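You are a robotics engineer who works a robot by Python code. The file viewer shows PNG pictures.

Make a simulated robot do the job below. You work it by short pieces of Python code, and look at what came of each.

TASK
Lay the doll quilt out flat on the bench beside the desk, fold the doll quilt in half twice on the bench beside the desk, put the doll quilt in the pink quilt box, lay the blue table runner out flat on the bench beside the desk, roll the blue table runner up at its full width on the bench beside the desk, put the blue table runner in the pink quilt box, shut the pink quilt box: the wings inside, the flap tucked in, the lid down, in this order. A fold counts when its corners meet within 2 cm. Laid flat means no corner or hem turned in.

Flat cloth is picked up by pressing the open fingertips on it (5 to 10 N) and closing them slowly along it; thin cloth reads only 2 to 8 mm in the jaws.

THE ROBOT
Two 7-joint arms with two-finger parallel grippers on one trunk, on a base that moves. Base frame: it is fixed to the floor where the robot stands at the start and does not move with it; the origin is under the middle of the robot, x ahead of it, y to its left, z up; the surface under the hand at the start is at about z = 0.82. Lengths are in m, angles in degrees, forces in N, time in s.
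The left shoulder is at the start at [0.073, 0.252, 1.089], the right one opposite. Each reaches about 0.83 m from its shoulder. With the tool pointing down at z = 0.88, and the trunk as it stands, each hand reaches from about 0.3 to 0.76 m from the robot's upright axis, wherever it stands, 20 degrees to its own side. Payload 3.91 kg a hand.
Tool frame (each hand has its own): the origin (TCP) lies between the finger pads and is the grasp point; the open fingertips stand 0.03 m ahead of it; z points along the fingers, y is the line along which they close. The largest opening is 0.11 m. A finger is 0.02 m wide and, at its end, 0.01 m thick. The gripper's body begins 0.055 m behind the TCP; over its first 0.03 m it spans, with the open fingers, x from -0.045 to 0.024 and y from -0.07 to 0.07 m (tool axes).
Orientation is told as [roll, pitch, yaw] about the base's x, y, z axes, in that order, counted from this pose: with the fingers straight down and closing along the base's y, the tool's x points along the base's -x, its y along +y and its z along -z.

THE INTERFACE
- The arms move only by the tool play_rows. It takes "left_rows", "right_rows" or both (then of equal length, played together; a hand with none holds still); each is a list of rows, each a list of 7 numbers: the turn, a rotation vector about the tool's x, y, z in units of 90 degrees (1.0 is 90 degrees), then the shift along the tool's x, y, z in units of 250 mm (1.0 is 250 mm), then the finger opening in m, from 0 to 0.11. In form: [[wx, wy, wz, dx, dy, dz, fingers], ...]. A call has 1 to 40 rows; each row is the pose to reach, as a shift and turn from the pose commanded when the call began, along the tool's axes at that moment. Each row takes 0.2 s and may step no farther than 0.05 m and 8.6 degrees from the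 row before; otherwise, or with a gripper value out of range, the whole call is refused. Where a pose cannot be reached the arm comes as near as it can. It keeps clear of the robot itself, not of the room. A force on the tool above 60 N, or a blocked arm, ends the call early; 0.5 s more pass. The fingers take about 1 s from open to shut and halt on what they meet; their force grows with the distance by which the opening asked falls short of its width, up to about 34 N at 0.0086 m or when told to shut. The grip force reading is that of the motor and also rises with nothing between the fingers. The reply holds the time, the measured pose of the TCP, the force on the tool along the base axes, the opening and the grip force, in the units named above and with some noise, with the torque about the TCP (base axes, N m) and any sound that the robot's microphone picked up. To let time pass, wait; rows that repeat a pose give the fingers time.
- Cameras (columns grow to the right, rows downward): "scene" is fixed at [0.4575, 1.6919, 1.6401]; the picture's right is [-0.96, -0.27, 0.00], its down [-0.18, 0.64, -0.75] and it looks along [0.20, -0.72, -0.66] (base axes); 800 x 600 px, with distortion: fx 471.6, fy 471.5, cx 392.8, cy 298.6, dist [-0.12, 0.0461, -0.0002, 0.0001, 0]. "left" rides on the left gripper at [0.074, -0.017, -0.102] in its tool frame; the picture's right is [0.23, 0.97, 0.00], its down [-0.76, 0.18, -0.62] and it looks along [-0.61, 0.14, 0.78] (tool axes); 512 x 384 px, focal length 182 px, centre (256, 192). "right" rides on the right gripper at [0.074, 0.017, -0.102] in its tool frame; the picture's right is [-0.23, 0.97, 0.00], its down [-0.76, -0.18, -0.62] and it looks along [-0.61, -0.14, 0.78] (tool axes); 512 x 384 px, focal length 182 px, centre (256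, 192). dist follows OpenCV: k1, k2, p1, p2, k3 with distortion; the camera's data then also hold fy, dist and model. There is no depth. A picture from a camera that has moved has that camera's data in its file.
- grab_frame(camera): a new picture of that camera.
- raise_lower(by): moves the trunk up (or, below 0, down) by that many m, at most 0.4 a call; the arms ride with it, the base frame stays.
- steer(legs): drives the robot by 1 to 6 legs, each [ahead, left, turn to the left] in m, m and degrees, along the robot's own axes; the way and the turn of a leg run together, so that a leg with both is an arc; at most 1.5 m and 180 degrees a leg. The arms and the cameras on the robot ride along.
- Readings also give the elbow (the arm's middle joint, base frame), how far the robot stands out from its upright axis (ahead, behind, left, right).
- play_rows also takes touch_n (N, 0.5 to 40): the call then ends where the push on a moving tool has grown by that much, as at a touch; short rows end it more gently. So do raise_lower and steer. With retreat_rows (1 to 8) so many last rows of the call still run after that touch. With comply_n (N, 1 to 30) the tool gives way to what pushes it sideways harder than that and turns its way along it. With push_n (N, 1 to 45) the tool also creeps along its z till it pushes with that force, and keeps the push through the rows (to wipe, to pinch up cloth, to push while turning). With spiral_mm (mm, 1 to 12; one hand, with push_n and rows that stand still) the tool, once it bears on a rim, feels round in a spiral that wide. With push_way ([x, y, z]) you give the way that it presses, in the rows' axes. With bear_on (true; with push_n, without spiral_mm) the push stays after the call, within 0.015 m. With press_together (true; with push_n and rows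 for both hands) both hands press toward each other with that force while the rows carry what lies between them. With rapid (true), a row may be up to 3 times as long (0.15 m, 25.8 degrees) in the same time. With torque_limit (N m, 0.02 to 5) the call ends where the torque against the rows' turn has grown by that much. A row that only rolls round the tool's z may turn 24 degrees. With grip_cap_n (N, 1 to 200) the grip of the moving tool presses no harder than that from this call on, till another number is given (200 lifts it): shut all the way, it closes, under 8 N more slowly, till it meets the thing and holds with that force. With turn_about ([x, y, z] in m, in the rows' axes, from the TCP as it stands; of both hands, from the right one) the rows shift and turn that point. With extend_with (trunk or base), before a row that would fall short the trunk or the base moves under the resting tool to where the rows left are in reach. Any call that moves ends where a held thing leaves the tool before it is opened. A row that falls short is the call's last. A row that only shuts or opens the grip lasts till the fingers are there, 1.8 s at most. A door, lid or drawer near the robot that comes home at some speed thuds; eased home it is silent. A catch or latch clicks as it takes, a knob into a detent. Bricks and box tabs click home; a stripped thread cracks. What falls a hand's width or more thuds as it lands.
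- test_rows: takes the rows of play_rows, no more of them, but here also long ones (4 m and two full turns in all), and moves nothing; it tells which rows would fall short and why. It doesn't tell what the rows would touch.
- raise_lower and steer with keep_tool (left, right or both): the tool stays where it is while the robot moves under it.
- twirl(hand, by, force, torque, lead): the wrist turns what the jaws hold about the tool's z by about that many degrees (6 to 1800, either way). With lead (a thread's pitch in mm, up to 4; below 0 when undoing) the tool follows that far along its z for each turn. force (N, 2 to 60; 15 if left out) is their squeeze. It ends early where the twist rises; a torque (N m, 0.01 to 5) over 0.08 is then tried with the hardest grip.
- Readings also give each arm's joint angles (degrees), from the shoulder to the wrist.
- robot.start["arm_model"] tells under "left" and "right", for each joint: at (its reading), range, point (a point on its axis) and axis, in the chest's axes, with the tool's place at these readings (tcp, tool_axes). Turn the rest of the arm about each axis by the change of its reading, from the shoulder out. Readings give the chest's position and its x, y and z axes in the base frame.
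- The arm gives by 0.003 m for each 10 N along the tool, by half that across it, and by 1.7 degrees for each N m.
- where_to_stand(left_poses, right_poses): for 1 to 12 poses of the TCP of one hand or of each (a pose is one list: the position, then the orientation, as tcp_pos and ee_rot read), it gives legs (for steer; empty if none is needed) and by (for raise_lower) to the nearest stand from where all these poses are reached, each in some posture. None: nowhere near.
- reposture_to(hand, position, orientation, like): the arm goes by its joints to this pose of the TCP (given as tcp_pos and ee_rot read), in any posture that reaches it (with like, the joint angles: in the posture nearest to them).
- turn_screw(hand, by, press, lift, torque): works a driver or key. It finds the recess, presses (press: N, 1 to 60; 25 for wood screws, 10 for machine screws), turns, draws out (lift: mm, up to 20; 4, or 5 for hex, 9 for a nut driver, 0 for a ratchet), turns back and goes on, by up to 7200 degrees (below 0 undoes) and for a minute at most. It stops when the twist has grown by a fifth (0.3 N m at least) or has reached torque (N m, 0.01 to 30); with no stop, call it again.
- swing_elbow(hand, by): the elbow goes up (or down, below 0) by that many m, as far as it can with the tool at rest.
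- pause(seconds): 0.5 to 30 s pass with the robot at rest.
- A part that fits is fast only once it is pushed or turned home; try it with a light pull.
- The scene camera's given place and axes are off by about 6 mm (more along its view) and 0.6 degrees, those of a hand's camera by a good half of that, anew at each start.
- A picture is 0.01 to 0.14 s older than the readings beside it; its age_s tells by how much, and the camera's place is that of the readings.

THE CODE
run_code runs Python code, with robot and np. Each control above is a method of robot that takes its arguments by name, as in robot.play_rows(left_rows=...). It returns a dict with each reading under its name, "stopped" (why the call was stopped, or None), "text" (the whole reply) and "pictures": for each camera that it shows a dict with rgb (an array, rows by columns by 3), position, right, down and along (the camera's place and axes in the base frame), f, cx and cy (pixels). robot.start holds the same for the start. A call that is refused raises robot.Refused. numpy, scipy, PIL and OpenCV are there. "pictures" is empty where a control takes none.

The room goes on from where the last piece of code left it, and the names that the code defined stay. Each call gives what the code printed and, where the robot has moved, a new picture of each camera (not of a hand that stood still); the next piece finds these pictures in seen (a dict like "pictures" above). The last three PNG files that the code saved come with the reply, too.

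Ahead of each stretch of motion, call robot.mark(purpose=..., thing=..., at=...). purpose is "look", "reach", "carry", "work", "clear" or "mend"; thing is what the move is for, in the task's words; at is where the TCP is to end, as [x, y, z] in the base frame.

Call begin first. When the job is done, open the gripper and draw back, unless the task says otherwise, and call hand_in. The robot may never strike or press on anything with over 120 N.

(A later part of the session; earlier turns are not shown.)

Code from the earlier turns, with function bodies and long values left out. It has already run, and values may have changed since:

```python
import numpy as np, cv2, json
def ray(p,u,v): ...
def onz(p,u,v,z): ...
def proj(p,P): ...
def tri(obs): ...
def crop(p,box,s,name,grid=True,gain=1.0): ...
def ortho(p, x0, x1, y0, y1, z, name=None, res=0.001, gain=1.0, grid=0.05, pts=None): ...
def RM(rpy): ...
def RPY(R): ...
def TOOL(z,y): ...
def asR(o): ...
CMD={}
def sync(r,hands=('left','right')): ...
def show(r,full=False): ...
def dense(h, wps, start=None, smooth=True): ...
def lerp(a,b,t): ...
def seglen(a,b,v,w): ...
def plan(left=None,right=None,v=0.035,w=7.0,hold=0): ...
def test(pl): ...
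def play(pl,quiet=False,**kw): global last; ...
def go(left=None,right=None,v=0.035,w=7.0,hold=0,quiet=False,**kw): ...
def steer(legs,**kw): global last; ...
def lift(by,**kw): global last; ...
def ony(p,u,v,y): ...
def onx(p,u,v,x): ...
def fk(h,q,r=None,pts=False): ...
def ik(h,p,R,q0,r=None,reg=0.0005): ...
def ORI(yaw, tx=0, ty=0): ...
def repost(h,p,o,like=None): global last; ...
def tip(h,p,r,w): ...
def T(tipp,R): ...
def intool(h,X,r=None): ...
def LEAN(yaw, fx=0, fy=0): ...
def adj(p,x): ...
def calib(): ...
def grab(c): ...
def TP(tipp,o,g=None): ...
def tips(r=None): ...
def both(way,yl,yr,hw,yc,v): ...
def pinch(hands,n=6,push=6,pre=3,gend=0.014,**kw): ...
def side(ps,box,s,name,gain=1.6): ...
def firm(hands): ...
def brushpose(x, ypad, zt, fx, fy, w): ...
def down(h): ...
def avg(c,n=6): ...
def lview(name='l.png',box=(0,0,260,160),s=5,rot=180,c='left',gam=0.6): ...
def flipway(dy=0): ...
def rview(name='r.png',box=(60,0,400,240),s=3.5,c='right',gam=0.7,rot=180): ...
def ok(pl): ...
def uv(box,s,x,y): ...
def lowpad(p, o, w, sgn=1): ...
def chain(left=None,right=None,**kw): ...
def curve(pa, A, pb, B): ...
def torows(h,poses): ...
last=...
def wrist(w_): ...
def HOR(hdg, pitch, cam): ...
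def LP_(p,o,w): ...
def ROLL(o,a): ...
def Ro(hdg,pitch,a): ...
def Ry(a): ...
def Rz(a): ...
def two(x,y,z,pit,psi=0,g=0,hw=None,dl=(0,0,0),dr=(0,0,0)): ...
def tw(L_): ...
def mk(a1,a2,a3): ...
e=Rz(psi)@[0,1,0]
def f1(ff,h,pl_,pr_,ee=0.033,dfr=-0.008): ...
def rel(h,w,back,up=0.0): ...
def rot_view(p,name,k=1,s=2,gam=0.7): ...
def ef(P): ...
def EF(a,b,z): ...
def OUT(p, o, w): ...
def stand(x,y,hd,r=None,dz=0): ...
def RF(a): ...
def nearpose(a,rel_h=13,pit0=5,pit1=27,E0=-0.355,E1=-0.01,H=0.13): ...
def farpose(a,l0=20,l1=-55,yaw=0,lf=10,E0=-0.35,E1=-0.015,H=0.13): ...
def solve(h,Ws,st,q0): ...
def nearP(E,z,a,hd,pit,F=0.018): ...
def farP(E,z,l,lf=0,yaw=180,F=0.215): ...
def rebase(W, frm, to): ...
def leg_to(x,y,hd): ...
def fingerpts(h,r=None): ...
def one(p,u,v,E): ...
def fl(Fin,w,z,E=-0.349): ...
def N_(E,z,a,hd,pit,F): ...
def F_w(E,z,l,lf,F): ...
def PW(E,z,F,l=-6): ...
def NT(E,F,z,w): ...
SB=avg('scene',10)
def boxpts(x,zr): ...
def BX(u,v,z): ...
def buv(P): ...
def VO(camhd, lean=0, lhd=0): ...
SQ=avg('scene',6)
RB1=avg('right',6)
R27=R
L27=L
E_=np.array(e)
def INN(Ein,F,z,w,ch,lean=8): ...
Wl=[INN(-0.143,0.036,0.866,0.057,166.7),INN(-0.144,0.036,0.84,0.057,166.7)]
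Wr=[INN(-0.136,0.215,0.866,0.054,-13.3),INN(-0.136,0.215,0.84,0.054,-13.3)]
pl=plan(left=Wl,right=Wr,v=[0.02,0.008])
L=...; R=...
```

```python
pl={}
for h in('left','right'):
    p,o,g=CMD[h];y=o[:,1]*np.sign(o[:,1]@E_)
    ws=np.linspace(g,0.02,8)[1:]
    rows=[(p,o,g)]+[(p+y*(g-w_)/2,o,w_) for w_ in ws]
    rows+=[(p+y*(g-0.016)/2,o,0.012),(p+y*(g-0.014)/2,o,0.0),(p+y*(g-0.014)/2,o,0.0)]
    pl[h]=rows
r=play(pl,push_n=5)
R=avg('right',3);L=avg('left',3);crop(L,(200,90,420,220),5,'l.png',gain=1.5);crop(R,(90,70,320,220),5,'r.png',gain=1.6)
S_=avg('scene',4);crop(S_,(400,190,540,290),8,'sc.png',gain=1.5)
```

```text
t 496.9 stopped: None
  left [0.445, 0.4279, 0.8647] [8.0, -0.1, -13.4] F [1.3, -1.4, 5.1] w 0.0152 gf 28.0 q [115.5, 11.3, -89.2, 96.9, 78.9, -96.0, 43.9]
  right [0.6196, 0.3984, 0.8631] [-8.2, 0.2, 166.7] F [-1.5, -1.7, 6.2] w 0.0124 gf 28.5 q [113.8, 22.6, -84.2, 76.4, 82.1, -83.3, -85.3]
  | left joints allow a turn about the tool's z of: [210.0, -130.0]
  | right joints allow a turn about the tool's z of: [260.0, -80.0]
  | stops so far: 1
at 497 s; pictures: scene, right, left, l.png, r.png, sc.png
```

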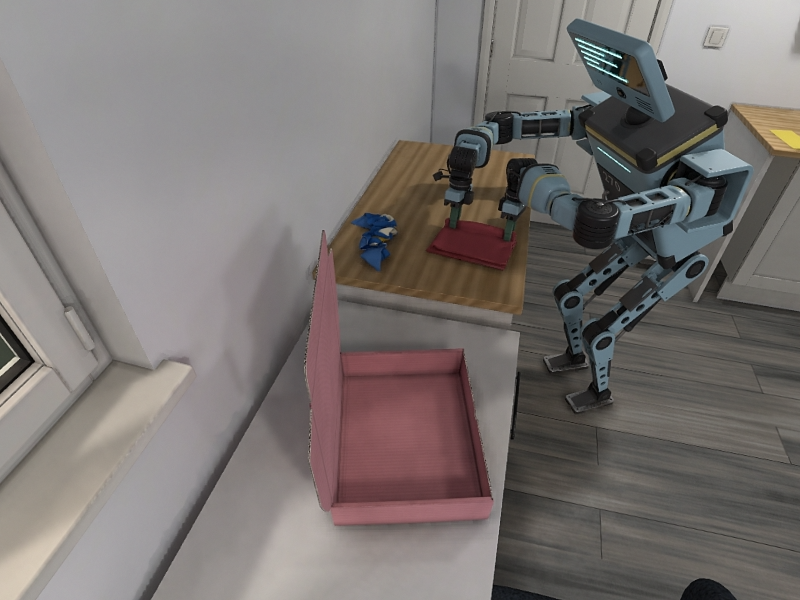

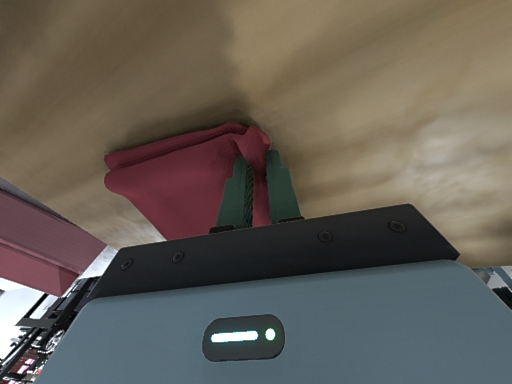

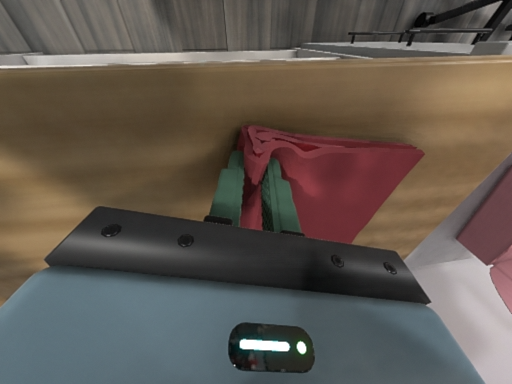

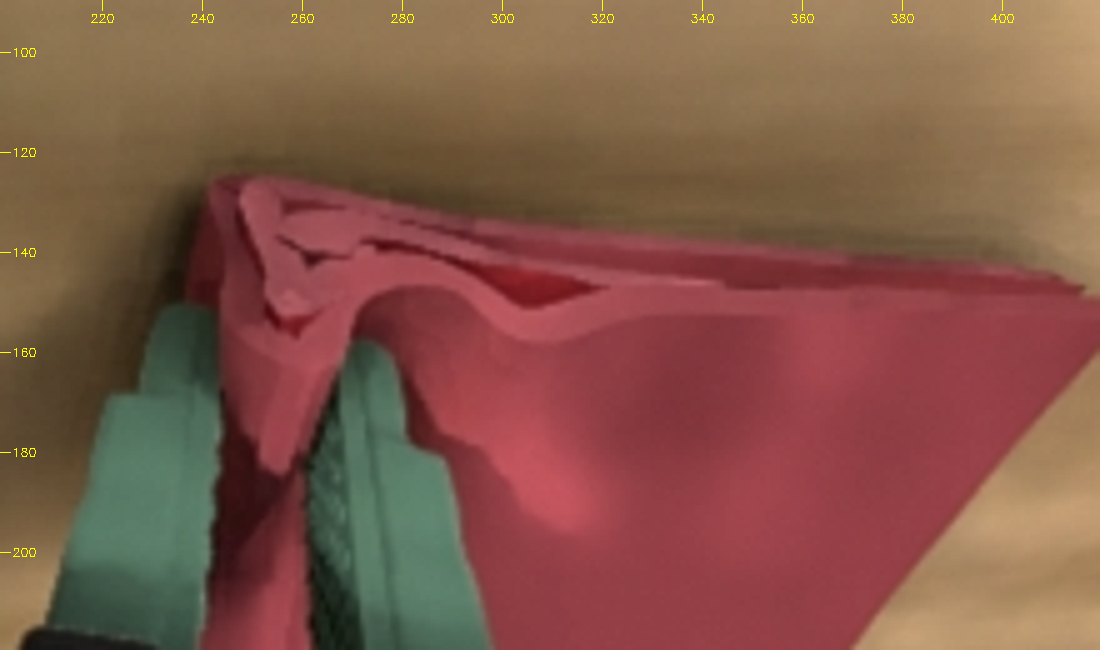

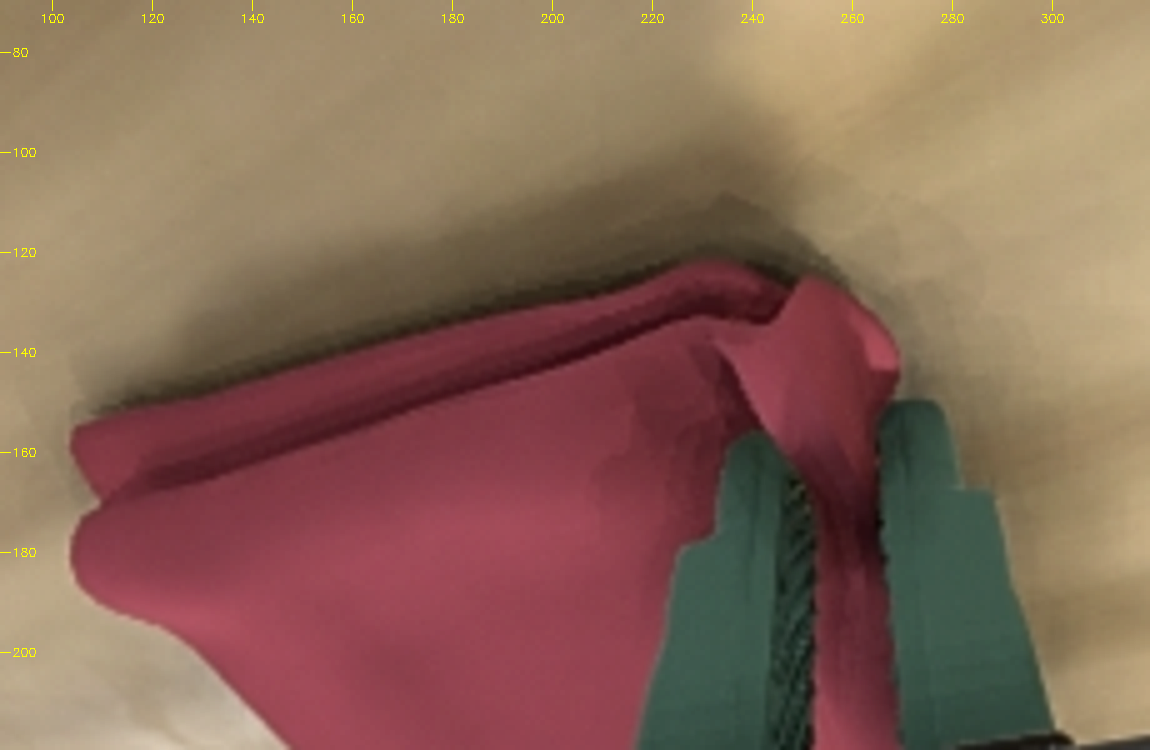

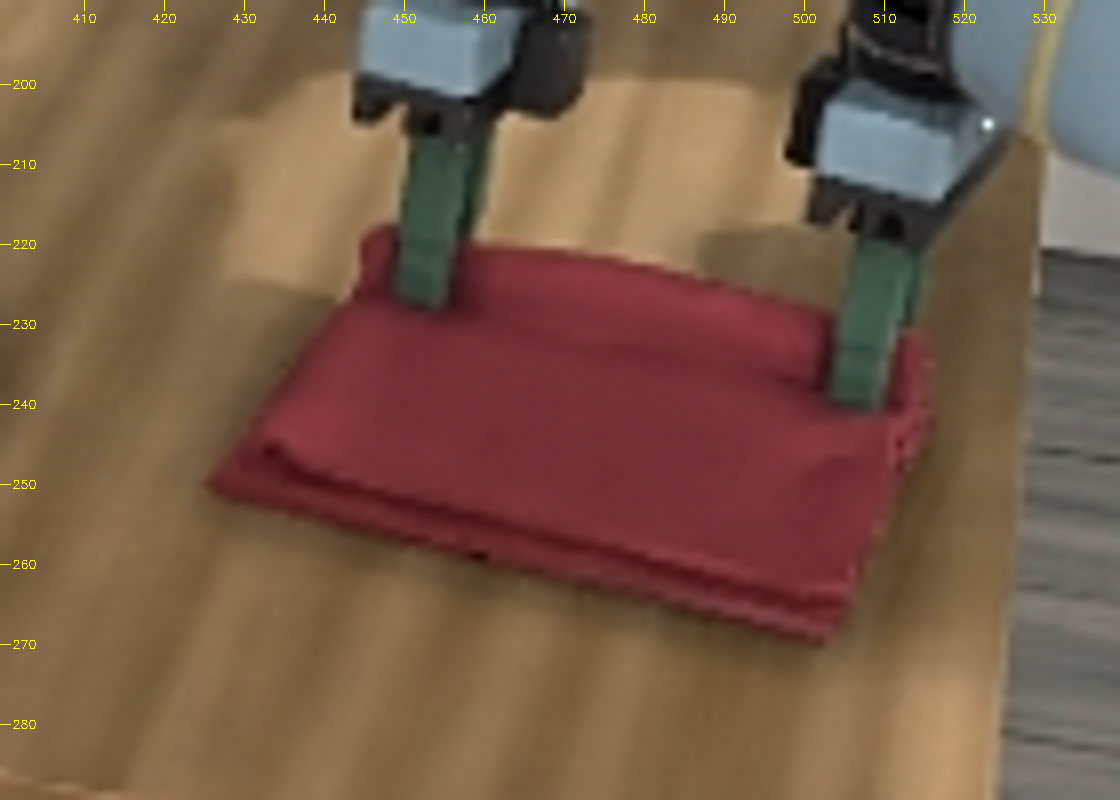

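```python
tp=tips();print({h:(ef(P),P[2]) for h,P in tp.items()})
t0={h:CMD[h][0]+0.03*CMD[h][1][:,2] for h in tp};print({h:(ef(P),P[2]) for h,P in t0.items()})
cen0=(tp['left']+tp['right'])/2;off={h:tp[h]-cen0 for h in tp};CH={'left':166.7,'right':-13.3}
def Q2(c,rot,lean,g=0.0):
    # both hands: centre of the tips, turn of the pair about the upright, lean about the crease
    return tuple(TP(np.array(c)+Rz(rot)@(off[h]*[1,1,0]),VO(CH[h]+rot,lean,76.7+rot),g) for h in('left','right'))
c=cen0
Ws=[Q2(c+E_*0.008+[0,0,0.03],0,12),Q2(c+E_*0.045+[0,0,0.09],0,20),Q2(c+E_*0.085+[0,0,0.15],0,28),Q2(c+E_*0.10+[0,0,0.195],0,33)]
pl=plan(**tw(Ws),v=[0.012,0.02,0.02,0.02]);print(len(pl['left']))
if ok(pl):
    robot.mark(purpose='carry',thing='doll quilt',at=[float(x) for x in BX(0.125,0.31,0.79)])
    r=play(pl)
    R=avg('right',2);L=avg('left',2);rot_view(R,'r.png',2);rot_view(L,'l.png',2)
    S_=avg('scene',4);crop(S_,(380,150,540,300),6,'sc.png',gain=1.5)
```

```text
{'left': (array([-0.1519,  0.0359]), np.float64(0.835)), 'right': (array([-0.1403,  0.2127]), np.float64(0.8334))}
{'left': (array([-0.1519,  0.0359]), np.float64(0.834992003185677)), 'right': (array([-0.1403,  0.2127]), np.float64(0.8334068939744316))}
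14
every row is in reach
t 500.1 stopped: None
  left [0.4663, 0.5141, 1.0512] [32.8, 0.2, -13.4] F [0.6, -0.9, -1.1] w 0.01 gf 25.7 q [147.1, 11.0, -100.0, 91.9, 88.8, -104.3, 33.9]
  right [0.6417, 0.4852, 1.0513] [-32.2, -0.1, 166.7] F [-1.2, 0.2, -0.3] w 0.0115 gf 25.0 q [124.5, 16.4, -71.6, 66.8, 84.8, -77.1, -88.7]
  | left joints allow a turn about the tool's z of: [200.0, -140.0]
  | right joints allow a turn about the tool's z of: [260.0, -80.0]
  | stops so far: 1
at 503 s; pictures: scene, right, left, r.png, l.png, sc.png
```

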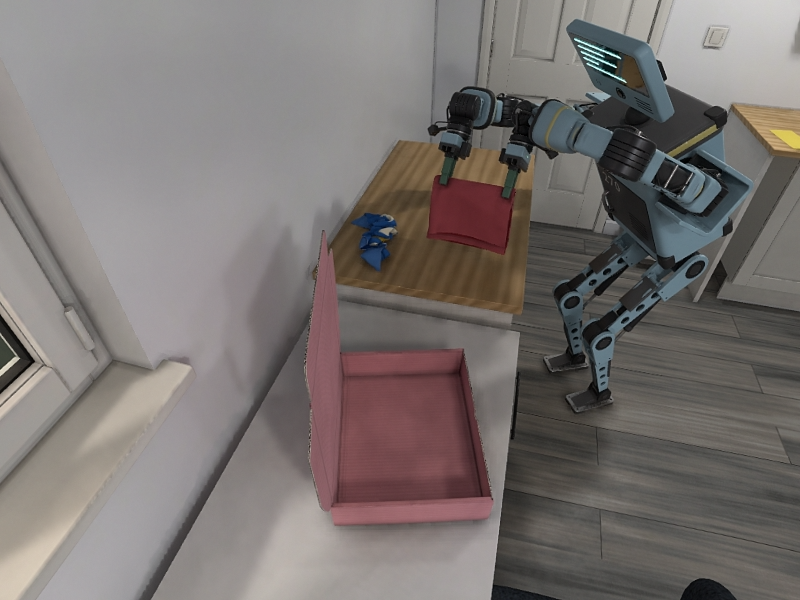

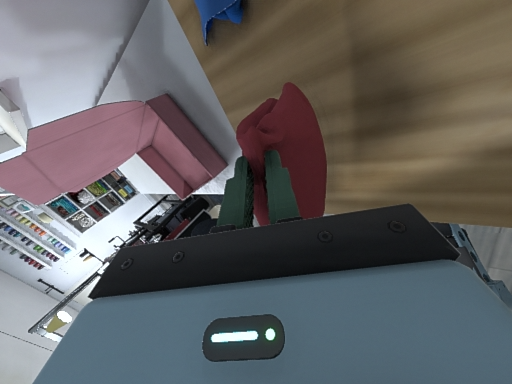

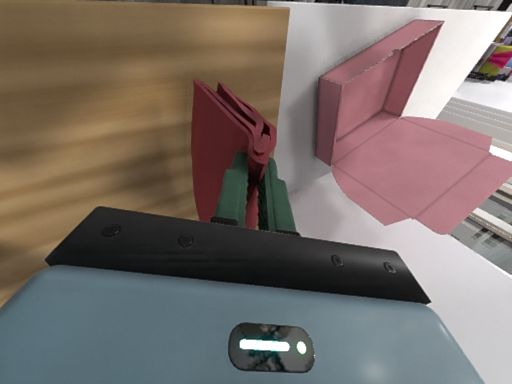

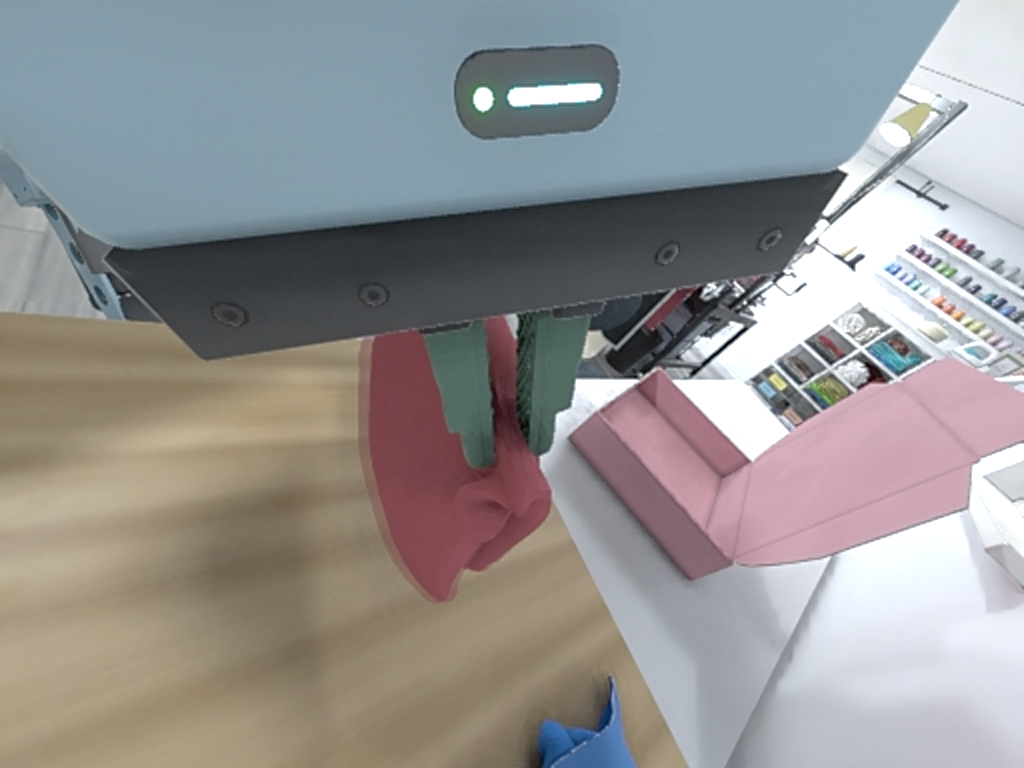

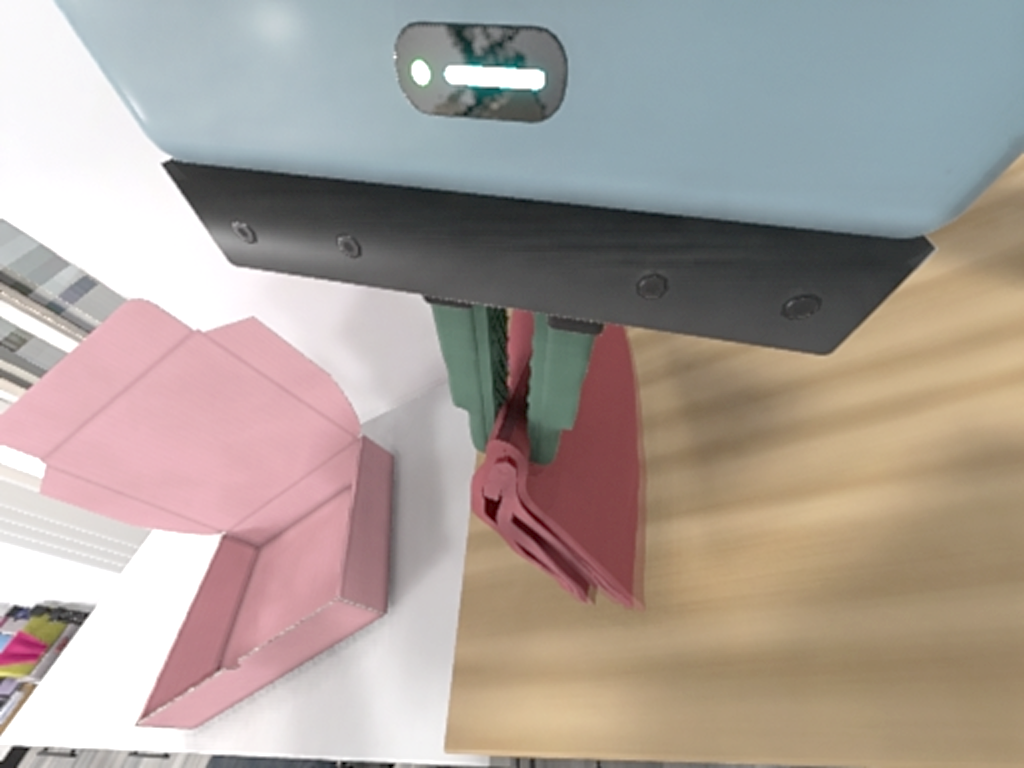

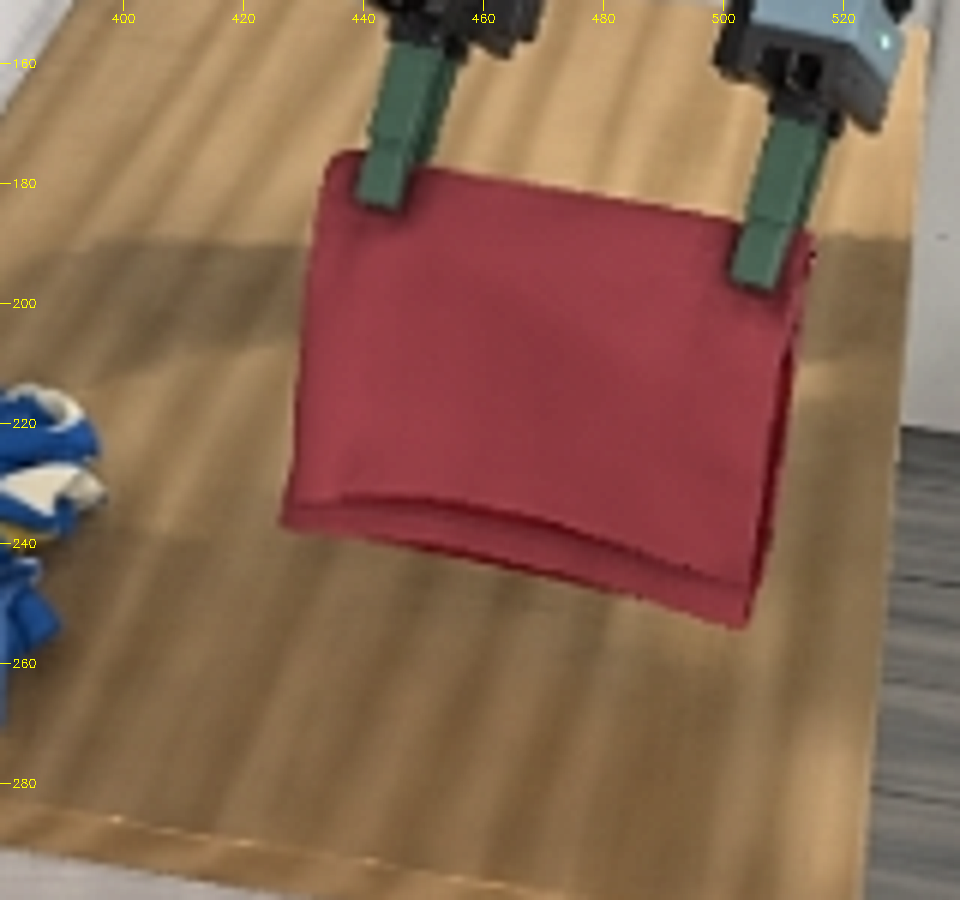

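```python
L28=avg('left',5);R28=avg('right',5)
crop(L28,(305,5,512,245),5,'l.png',gain=1.3);crop(R28,(0,80,240,215),5,'r.png',gain=1.3)
```

```text
at 503 s; pictures: l.png, r.png
```

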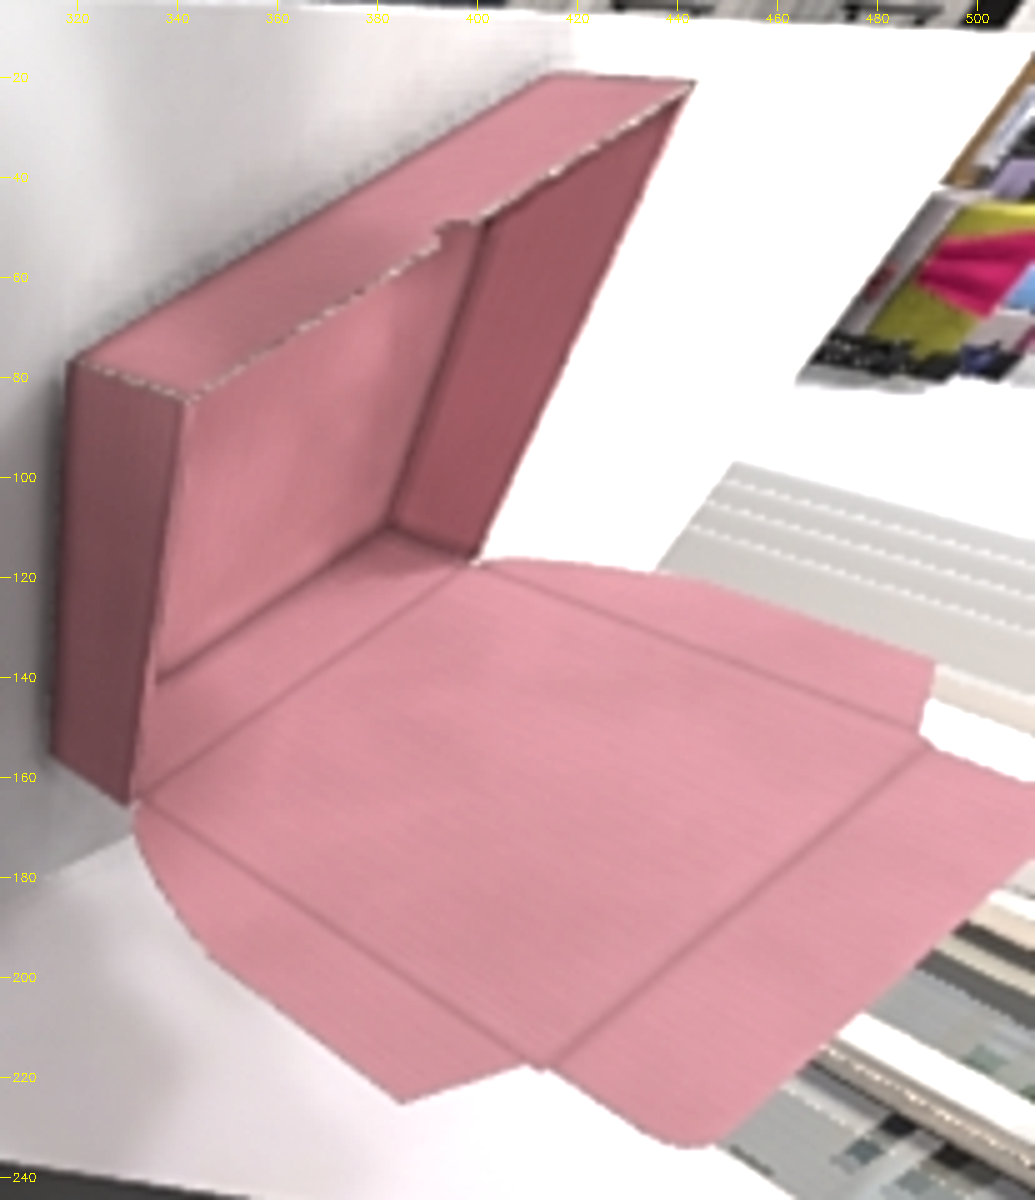

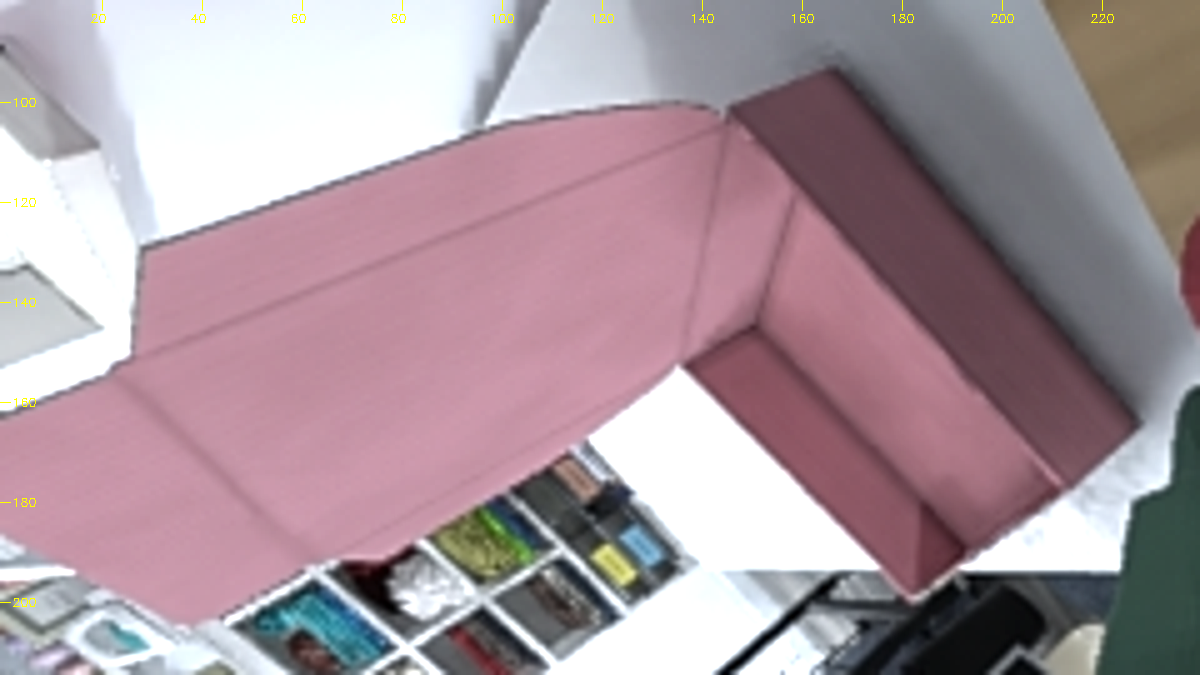

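```python
F={'FRtop':[(L28,341.5,85),(R28,212.5,177.5),(SB,463.5,348),(RB1,210.5,122)],
'FRbot':[(L28,318.5,76.7),(R28,227.3,164.3)],
'BRtop':[(L28,330.5,165.8),(R28,145.3,100.8),(SB,340,352.5),(RB1,174,59.5)],
'BRbot':[(L28,315,155.3),(R28,166.5,93),(RB1,196,54.5)],
'FLtop':[(L28,443.5,21),(R28,182,200),(SB,492.7,499.5)],
'FLbot':[(L28,414,19),(SB,488,517.8)],
'BLtop':[(L28,400,117.5),(R28,135.3,152.3),(SB,331,506)],
'BLfloor':[(L28,382.5,109.5),(R28,151,144.7)],
'lidTR':[(L28,414.5,218.5),(R28,22.5,153.5),(RB1,85.5,91),(SB,327.5,256)],
'lidTL':[(L28,491,154),(R28,62,191)],
'wingR':[(L28,385,225.5),(R28,28,129),(RB1,77,65),(SB,331,247.5)],
'wingRbend':[(L28,346.5,196.5),(R28,100,105),(RB1,126,52)],
'wingL':[(L28,491.5,137),(R28,76.5,191.5),(SB,309,459)],
'flapTR':[(L28,441,234),(RB1,65,99),(SB,323,230)]}
for k,ob in F.items():
    P,er=tri(ob);print(k,P.round(4),buv(P),er)
```

```text
FRtop [0.5076 0.9064 0.8197] [0.002  0.006  0.8197] [0.0027, 0.005, 0.0031, 0.0026]
FRbot [0.5086 0.9184 0.7309] [0.0066 0.0172 0.7309] [0.0011, 0.0011]
BRtop [0.7873 0.9932 0.8191] [0.2949 0.0038 0.8191] [0.0042, 0.0033, 0.0018, 0.0034]
BRbot [0.7902 0.9995 0.7382] [0.2996 0.009  0.7382] [0.0027, 0.0022, 0.0019]
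FLtop [0.3943 1.2622 0.8191] [0.0021 0.3795 0.8191] [0.0039, 0.0041, 0.0012]
FLbot [0.3911 1.2599 0.74  ] [-0.0017  0.3783  0.74  ] [0.0007, 0.0007]
BLtop [0.6747 1.3496 0.8202] [0.2958 0.3777 0.8202] [0.0007, 0.0028, 0.0022]
BLfloor [0.6735 1.3616 0.7364] [0.2983 0.3895 0.7364] [0.0, 0.0]
lidTR [0.7813 1.0086 1.1094] [0.2939 0.0203 1.1094] [0.0029, 0.0011, 0.003, 0.0015]
lidTL [0.6812 1.3584 1.1078] [0.3047 0.3841 1.1078] [0.0015, 0.0015]
wingR [0.8038 0.94   1.078 ] [ 0.2944 -0.0518  1.078 ] [0.0019, 0.0014, 0.0022, 0.0024]
wingRbend [0.8063 0.9428 0.9449] [ 0.2977 -0.0499  0.9449] [0.0002, 0.0022, 0.0021]
wingL [0.6541 1.4022 1.0766] [0.2921 0.434  1.0766] [0.0037, 0.0008, 0.0034]
flapTR [0.7804 1.0155 1.1719] [0.2951 0.0272 1.1719] [0.0031, 0.0032, 0.0023]
at 503 s; pictures: none, as the robot has not moved
```

```python
S28=avg('scene',4)
crop(L28,(180,70,290,170),9,'l.png',gain=1.8);crop(S28,(480,225,525,265),16,'sc.png',gain=1.8)
print(tips())
```

```text
{'left': array([0.47  , 0.5299, 1.026 ]), 'right': array([0.6453, 0.5008, 1.0259])}
at 503 s; pictures: l.png, sc.png
```

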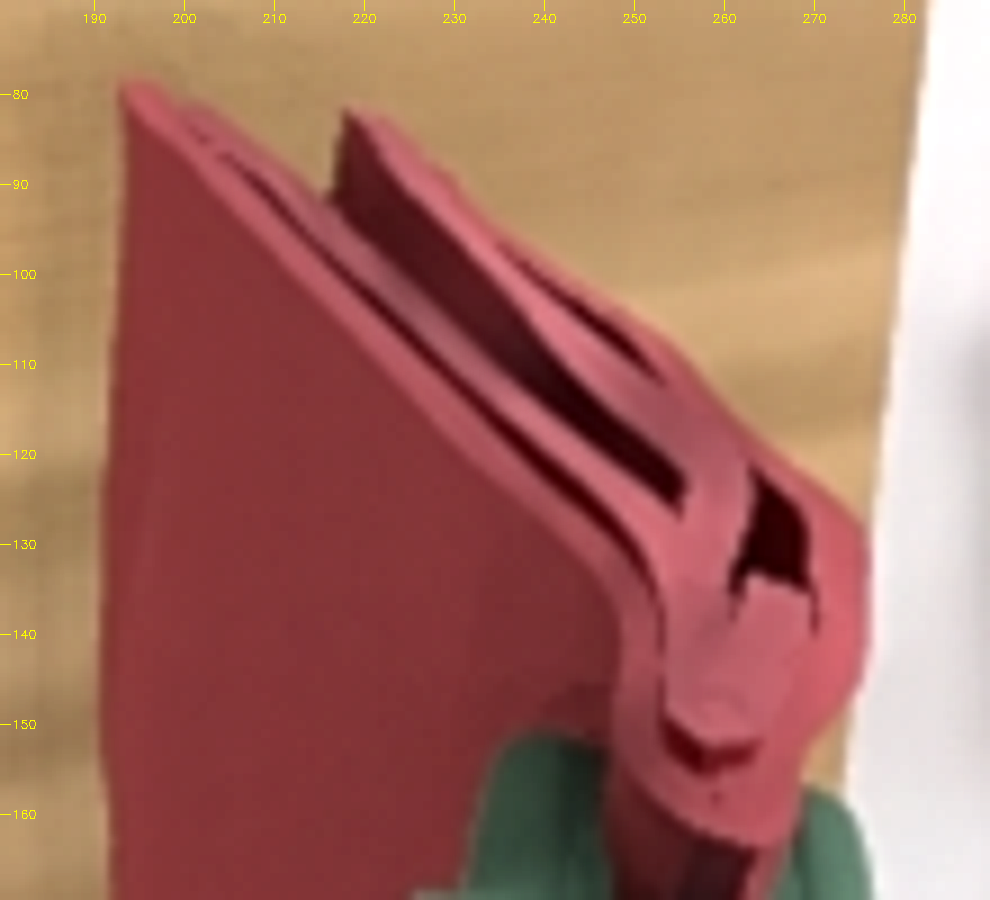

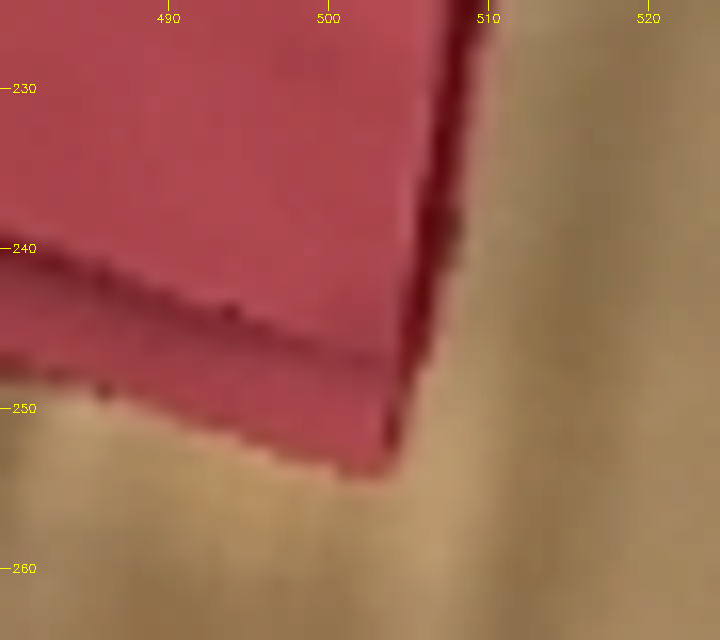

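```python
for nm,ob in[('S',[(L28,195,79),(S28,504,254)]),('I',[(L28,221,82),(S28,504.5,247)])]:
    P,er=tri(ob);print(nm,P.round(4),ef(P),er)
print({h:ef(P) for h,P in tips().items()})
ROT=17.67-76.7
BS=(0.04,0.95,17.7);cur=last['robot x, y, heading']
hov=Q2(BX(0.20,0.222,1.03),ROT,33)
Wh=tuple(rebase(w_,BS,cur) for w_ in hov)
cc=np.mean([w_[0]+0.03*w_[1][:,2] for w_ in Wh],0);c1=np.mean(list(tips().values()),0);rot1=ROT+cur[2]-BS[2];print(cc,c1,rot1)
Ws=[Q2(c1+(cc-c1)*s,rot1*s,33) for s in(0.2,0.4,0.6,0.8,1.0)]
pl=plan(**tw(Ws),v=0.02,w=5);print(len(pl['left']))
if ok(pl):
    r=play(pl)
    r=steer([leg_to(*BS)])
    print({h:buv(P) for h,P in tips().items()})
```

```text
S [0.4489 0.5416 0.8547] [-0.0445  0.0135] [0.0014, 0.0014]
I [0.4486 0.5621 0.8916] [-0.0246  0.0085] [0.004, 0.004]
{'left': array([-0.051 ,  0.0367]), 'right': array([-0.039,  0.214])}
[0.5695 0.5276 1.03  ] [0.5576 0.5153 1.0259] -48.730000000000004
10
every row is in reach
t 505.1 stopped: None
  left [0.5097, 0.5964, 1.0522] [32.9, 0.0, -61.9] F [1.5, -2.5, 0.4] w 0.0099 gf 25.7 q [143.4, 29.7, -97.7, 96.7, 79.2, -78.5, -21.3]
  right [0.6031, 0.4453, 1.0528] [-32.6, -0.1, 118.1] F [-1.3, 2.3, -1.2] w 0.0112 gf 22.9 q [129.5, 18.1, -79.3, 87.3, 67.1, -91.3, -23.3]
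  | left joints allow a turn about the tool's z of: [150.0, -210.0]
  | right joints allow a turn about the tool's z of: [210.0, -150.0]
  | stops so far: 1
t 511.9 stopped: None
  left [0.5847, 1.2543, 1.053] [33.0, -0.1, -72.0] F [0.4, -2.4, 0.7] w 0.0099 gf 25.6 q [143.4, 29.7, -97.7, 96.6, 79.2, -78.5, -21.1]
  right [0.6522, 1.0888, 1.0514] [-32.6, 0.0, 107.8] F [-0.2, 2.0, -0.5] w 0.0099 gf 33.9 q [129.5, 18.0, -79.3, 87.0, 67.2, -91.5, -23.4]
  | stops so far: 1
[0.0397, 0.9529, 17.8] [0.653, 0.307, 0.458, 0.396]
{'left': array([0.1975, 0.3142, 1.0278]), 'right': array([0.2113, 0.136 , 1.0261])}
at 512 s; pictures: scene, right, left
```

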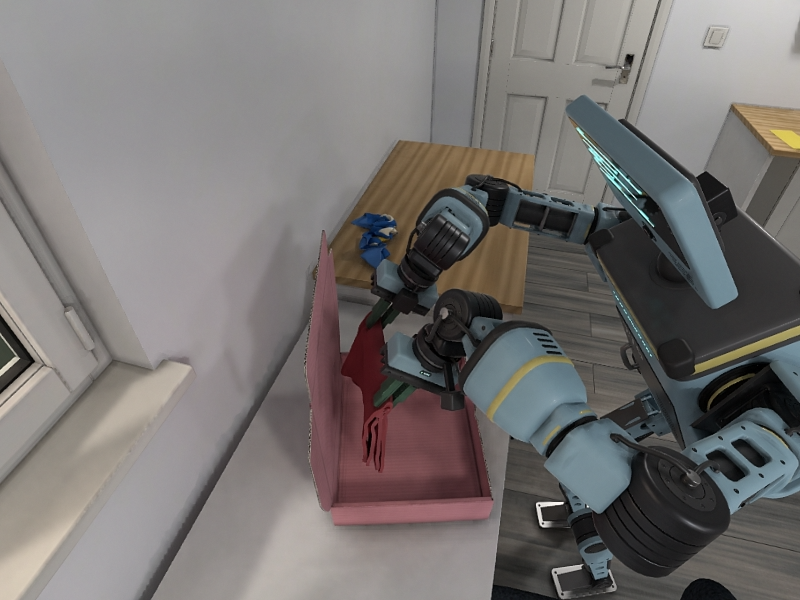

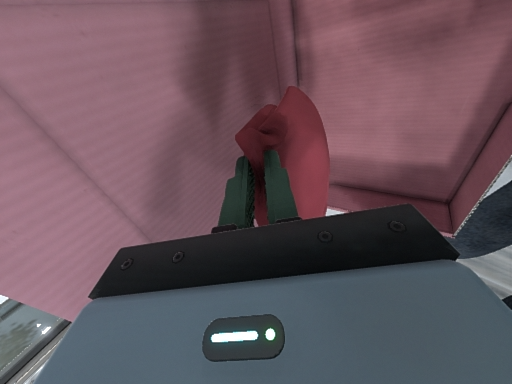

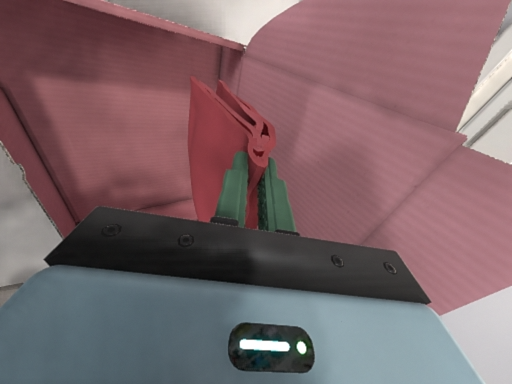

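```python
off0=dict(off);off={h:off0[h]*0.99 for h in off0}
RB_=ROT+3.9
def QB(u,z,lean,v=0.222,g=0.0): return Q2(BX(u,v,z),RB_,lean,g)
Ws=[QB(0.24,0.96,30),QB(0.252,0.92,28),QB(0.232,0.895,15),QB(0.207,0.868,4),QB(0.18,0.84,0)]
pl=plan(**tw(Ws),v=[0.02,0.012,0.012,0.012,0.012],w=5);print(len(pl['left']))
if ok(pl):
    r=play(pl)
    print({h:buv(P) for h,P in tips().items()})
    R=avg('right',3);L=avg('left',3);rot_view(R,'r.png',2);rot_view(L,'l.png',2)
    S_=avg('scene',4);crop(S_,(320,380,440,520),7,'sc.png',gain=1.8)
```

```text
18
every row is in reach
t 516.4 stopped: None
  left [0.5724, 1.2457, 0.8693] [0.0, 0.4, -68.6] F [0.0, -1.6, 0.3] w 0.0099 gf 24.8 q [124.3, 21.6, -99.5, 76.3, 94.9, -82.9, -32.2]
  right [0.6479, 1.0858, 0.8687] [0.2, -0.1, 111.6] F [0.0, 0.8, -0.2] w 0.0094 gf 34.2 q [114.2, 9.4, -81.4, 61.5, 80.8, -93.5, -42.5]
  | left joints allow a turn about the tool's z of: [140.0, -200.0]
  | right joints allow a turn about the tool's z of: [220.0, -130.0]
  | stops so far: 1
{'left': array([0.1667, 0.3099, 0.8393]), 'right': array([0.1901, 0.1344, 0.8387])}
at 517 s; pictures: scene, right, left, r.png, l.png, sc.png
```

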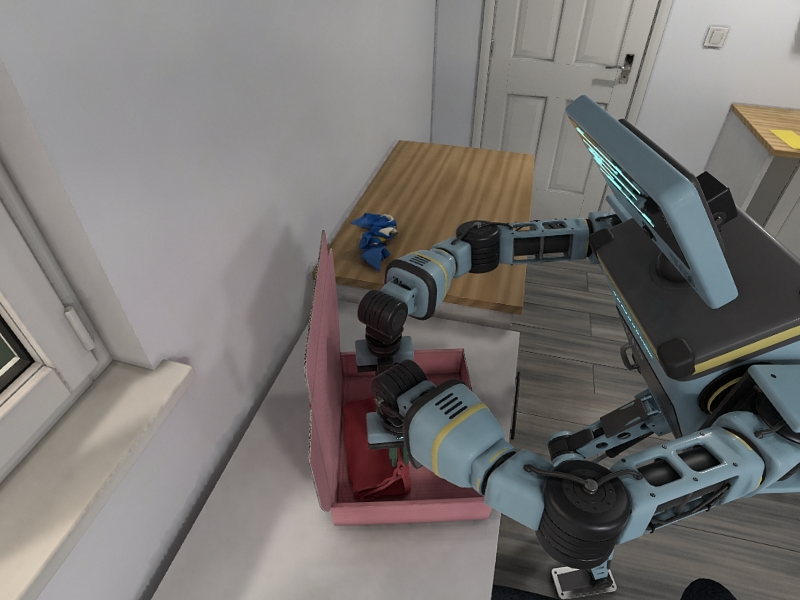

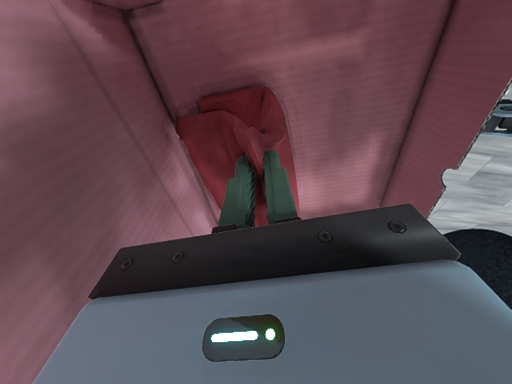

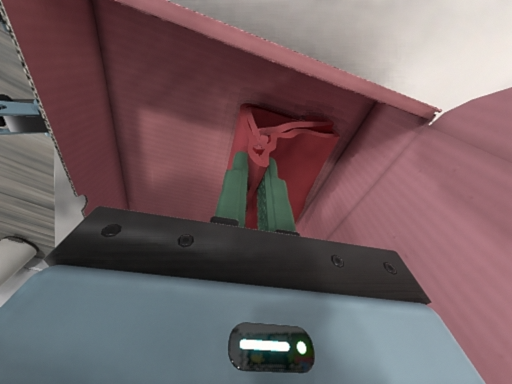

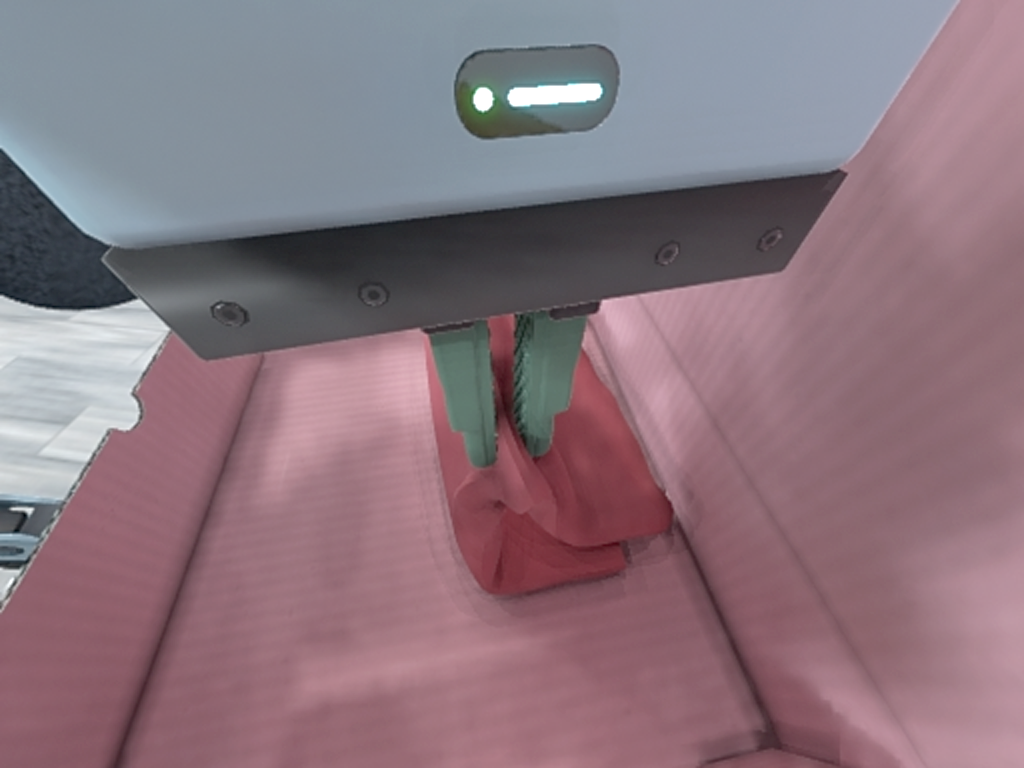

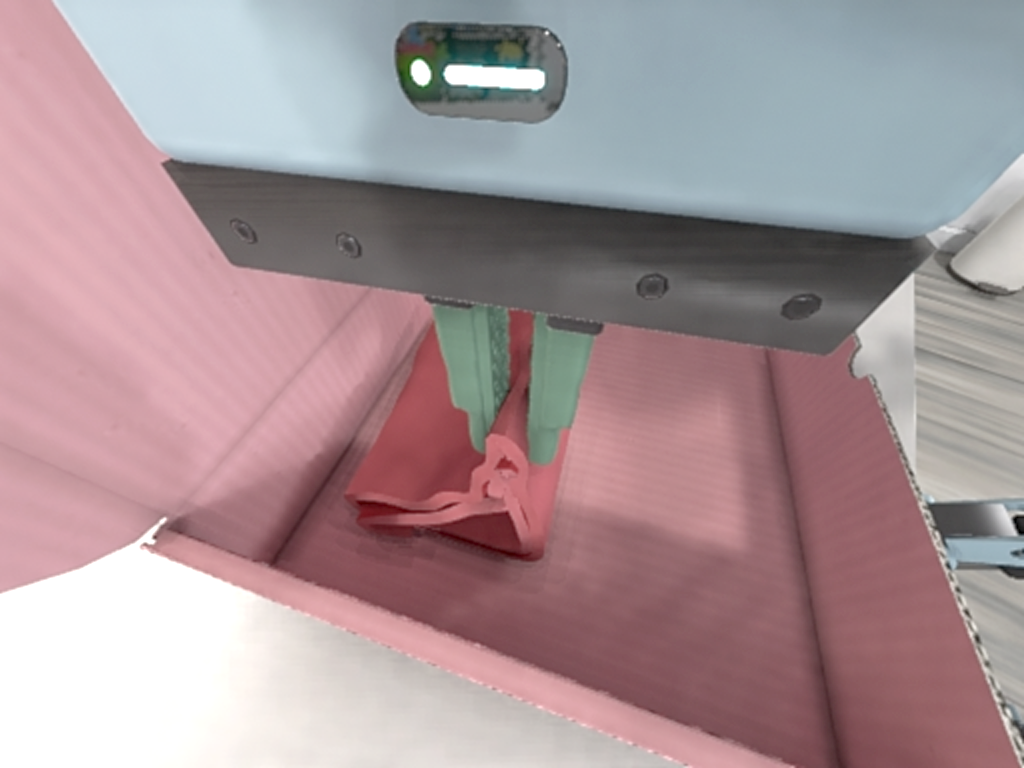

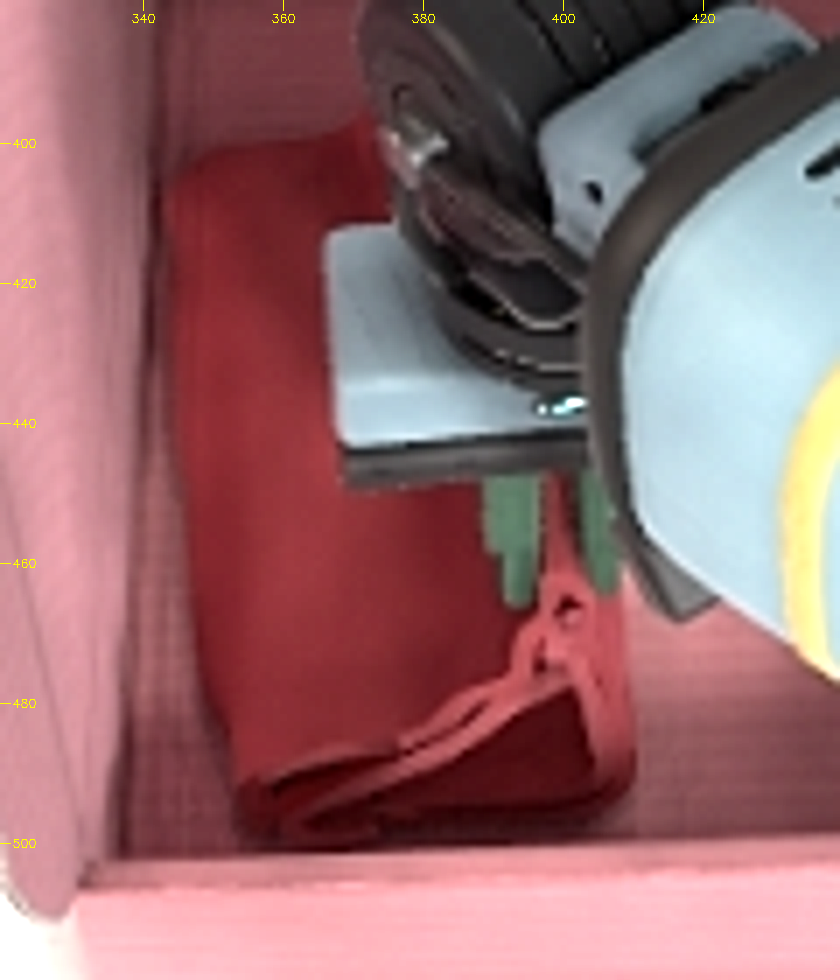

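```python
RB_=ROT-3.7
Ws=[QB(0.152,0.81,0),QB(0.125,0.775,2)]
pl=plan(**tw(Ws),v=0.01,w=4);print(len(pl['left']))
if ok(pl):
    r=play(pl)
    print({h:buv(P) for h,P in tips().items()})
    R=avg('right',4);L=avg('left',4);crop(R,(90,70,320,220),5,'r.png',gain=1.9);crop(L,(200,90,430,220),5,'l.png',gain=1.7)
    S_=avg('scene',4);crop(S_,(320,380,440,520),7,'sc.png',gain=1.8)
```

```text
10
every row is in reach
t 519.5 stopped: None
  left [0.5316, 1.2338, 0.805] [1.8, 0.1, -75.9] F [-0.1, -0.3, 0.6] w 0.0099 gf 25.2 q [120.2, 25.9, -103.4, 88.8, 87.8, -75.4, -30.1]
  right [0.5835, 1.0656, 0.8063] [-1.6, -0.1, 103.9] F [0.1, 0.2, 0.5] w 0.0094 gf 34.0 q [107.3, 17.5, -84.8, 83.3, 75.4, -88.7, -20.8]
  | left joints allow a turn about the tool's z of: [140.0, -200.0]
  | right joints allow a turn about the tool's z of: [210.0, -150.0]
  | stops so far: 1
{'left': array([0.1252, 0.3107, 0.775 ]), 'right': array([0.1235, 0.1348, 0.7763])}
at 519 s; pictures: scene, right, left, r.png, l.png, sc.png
```

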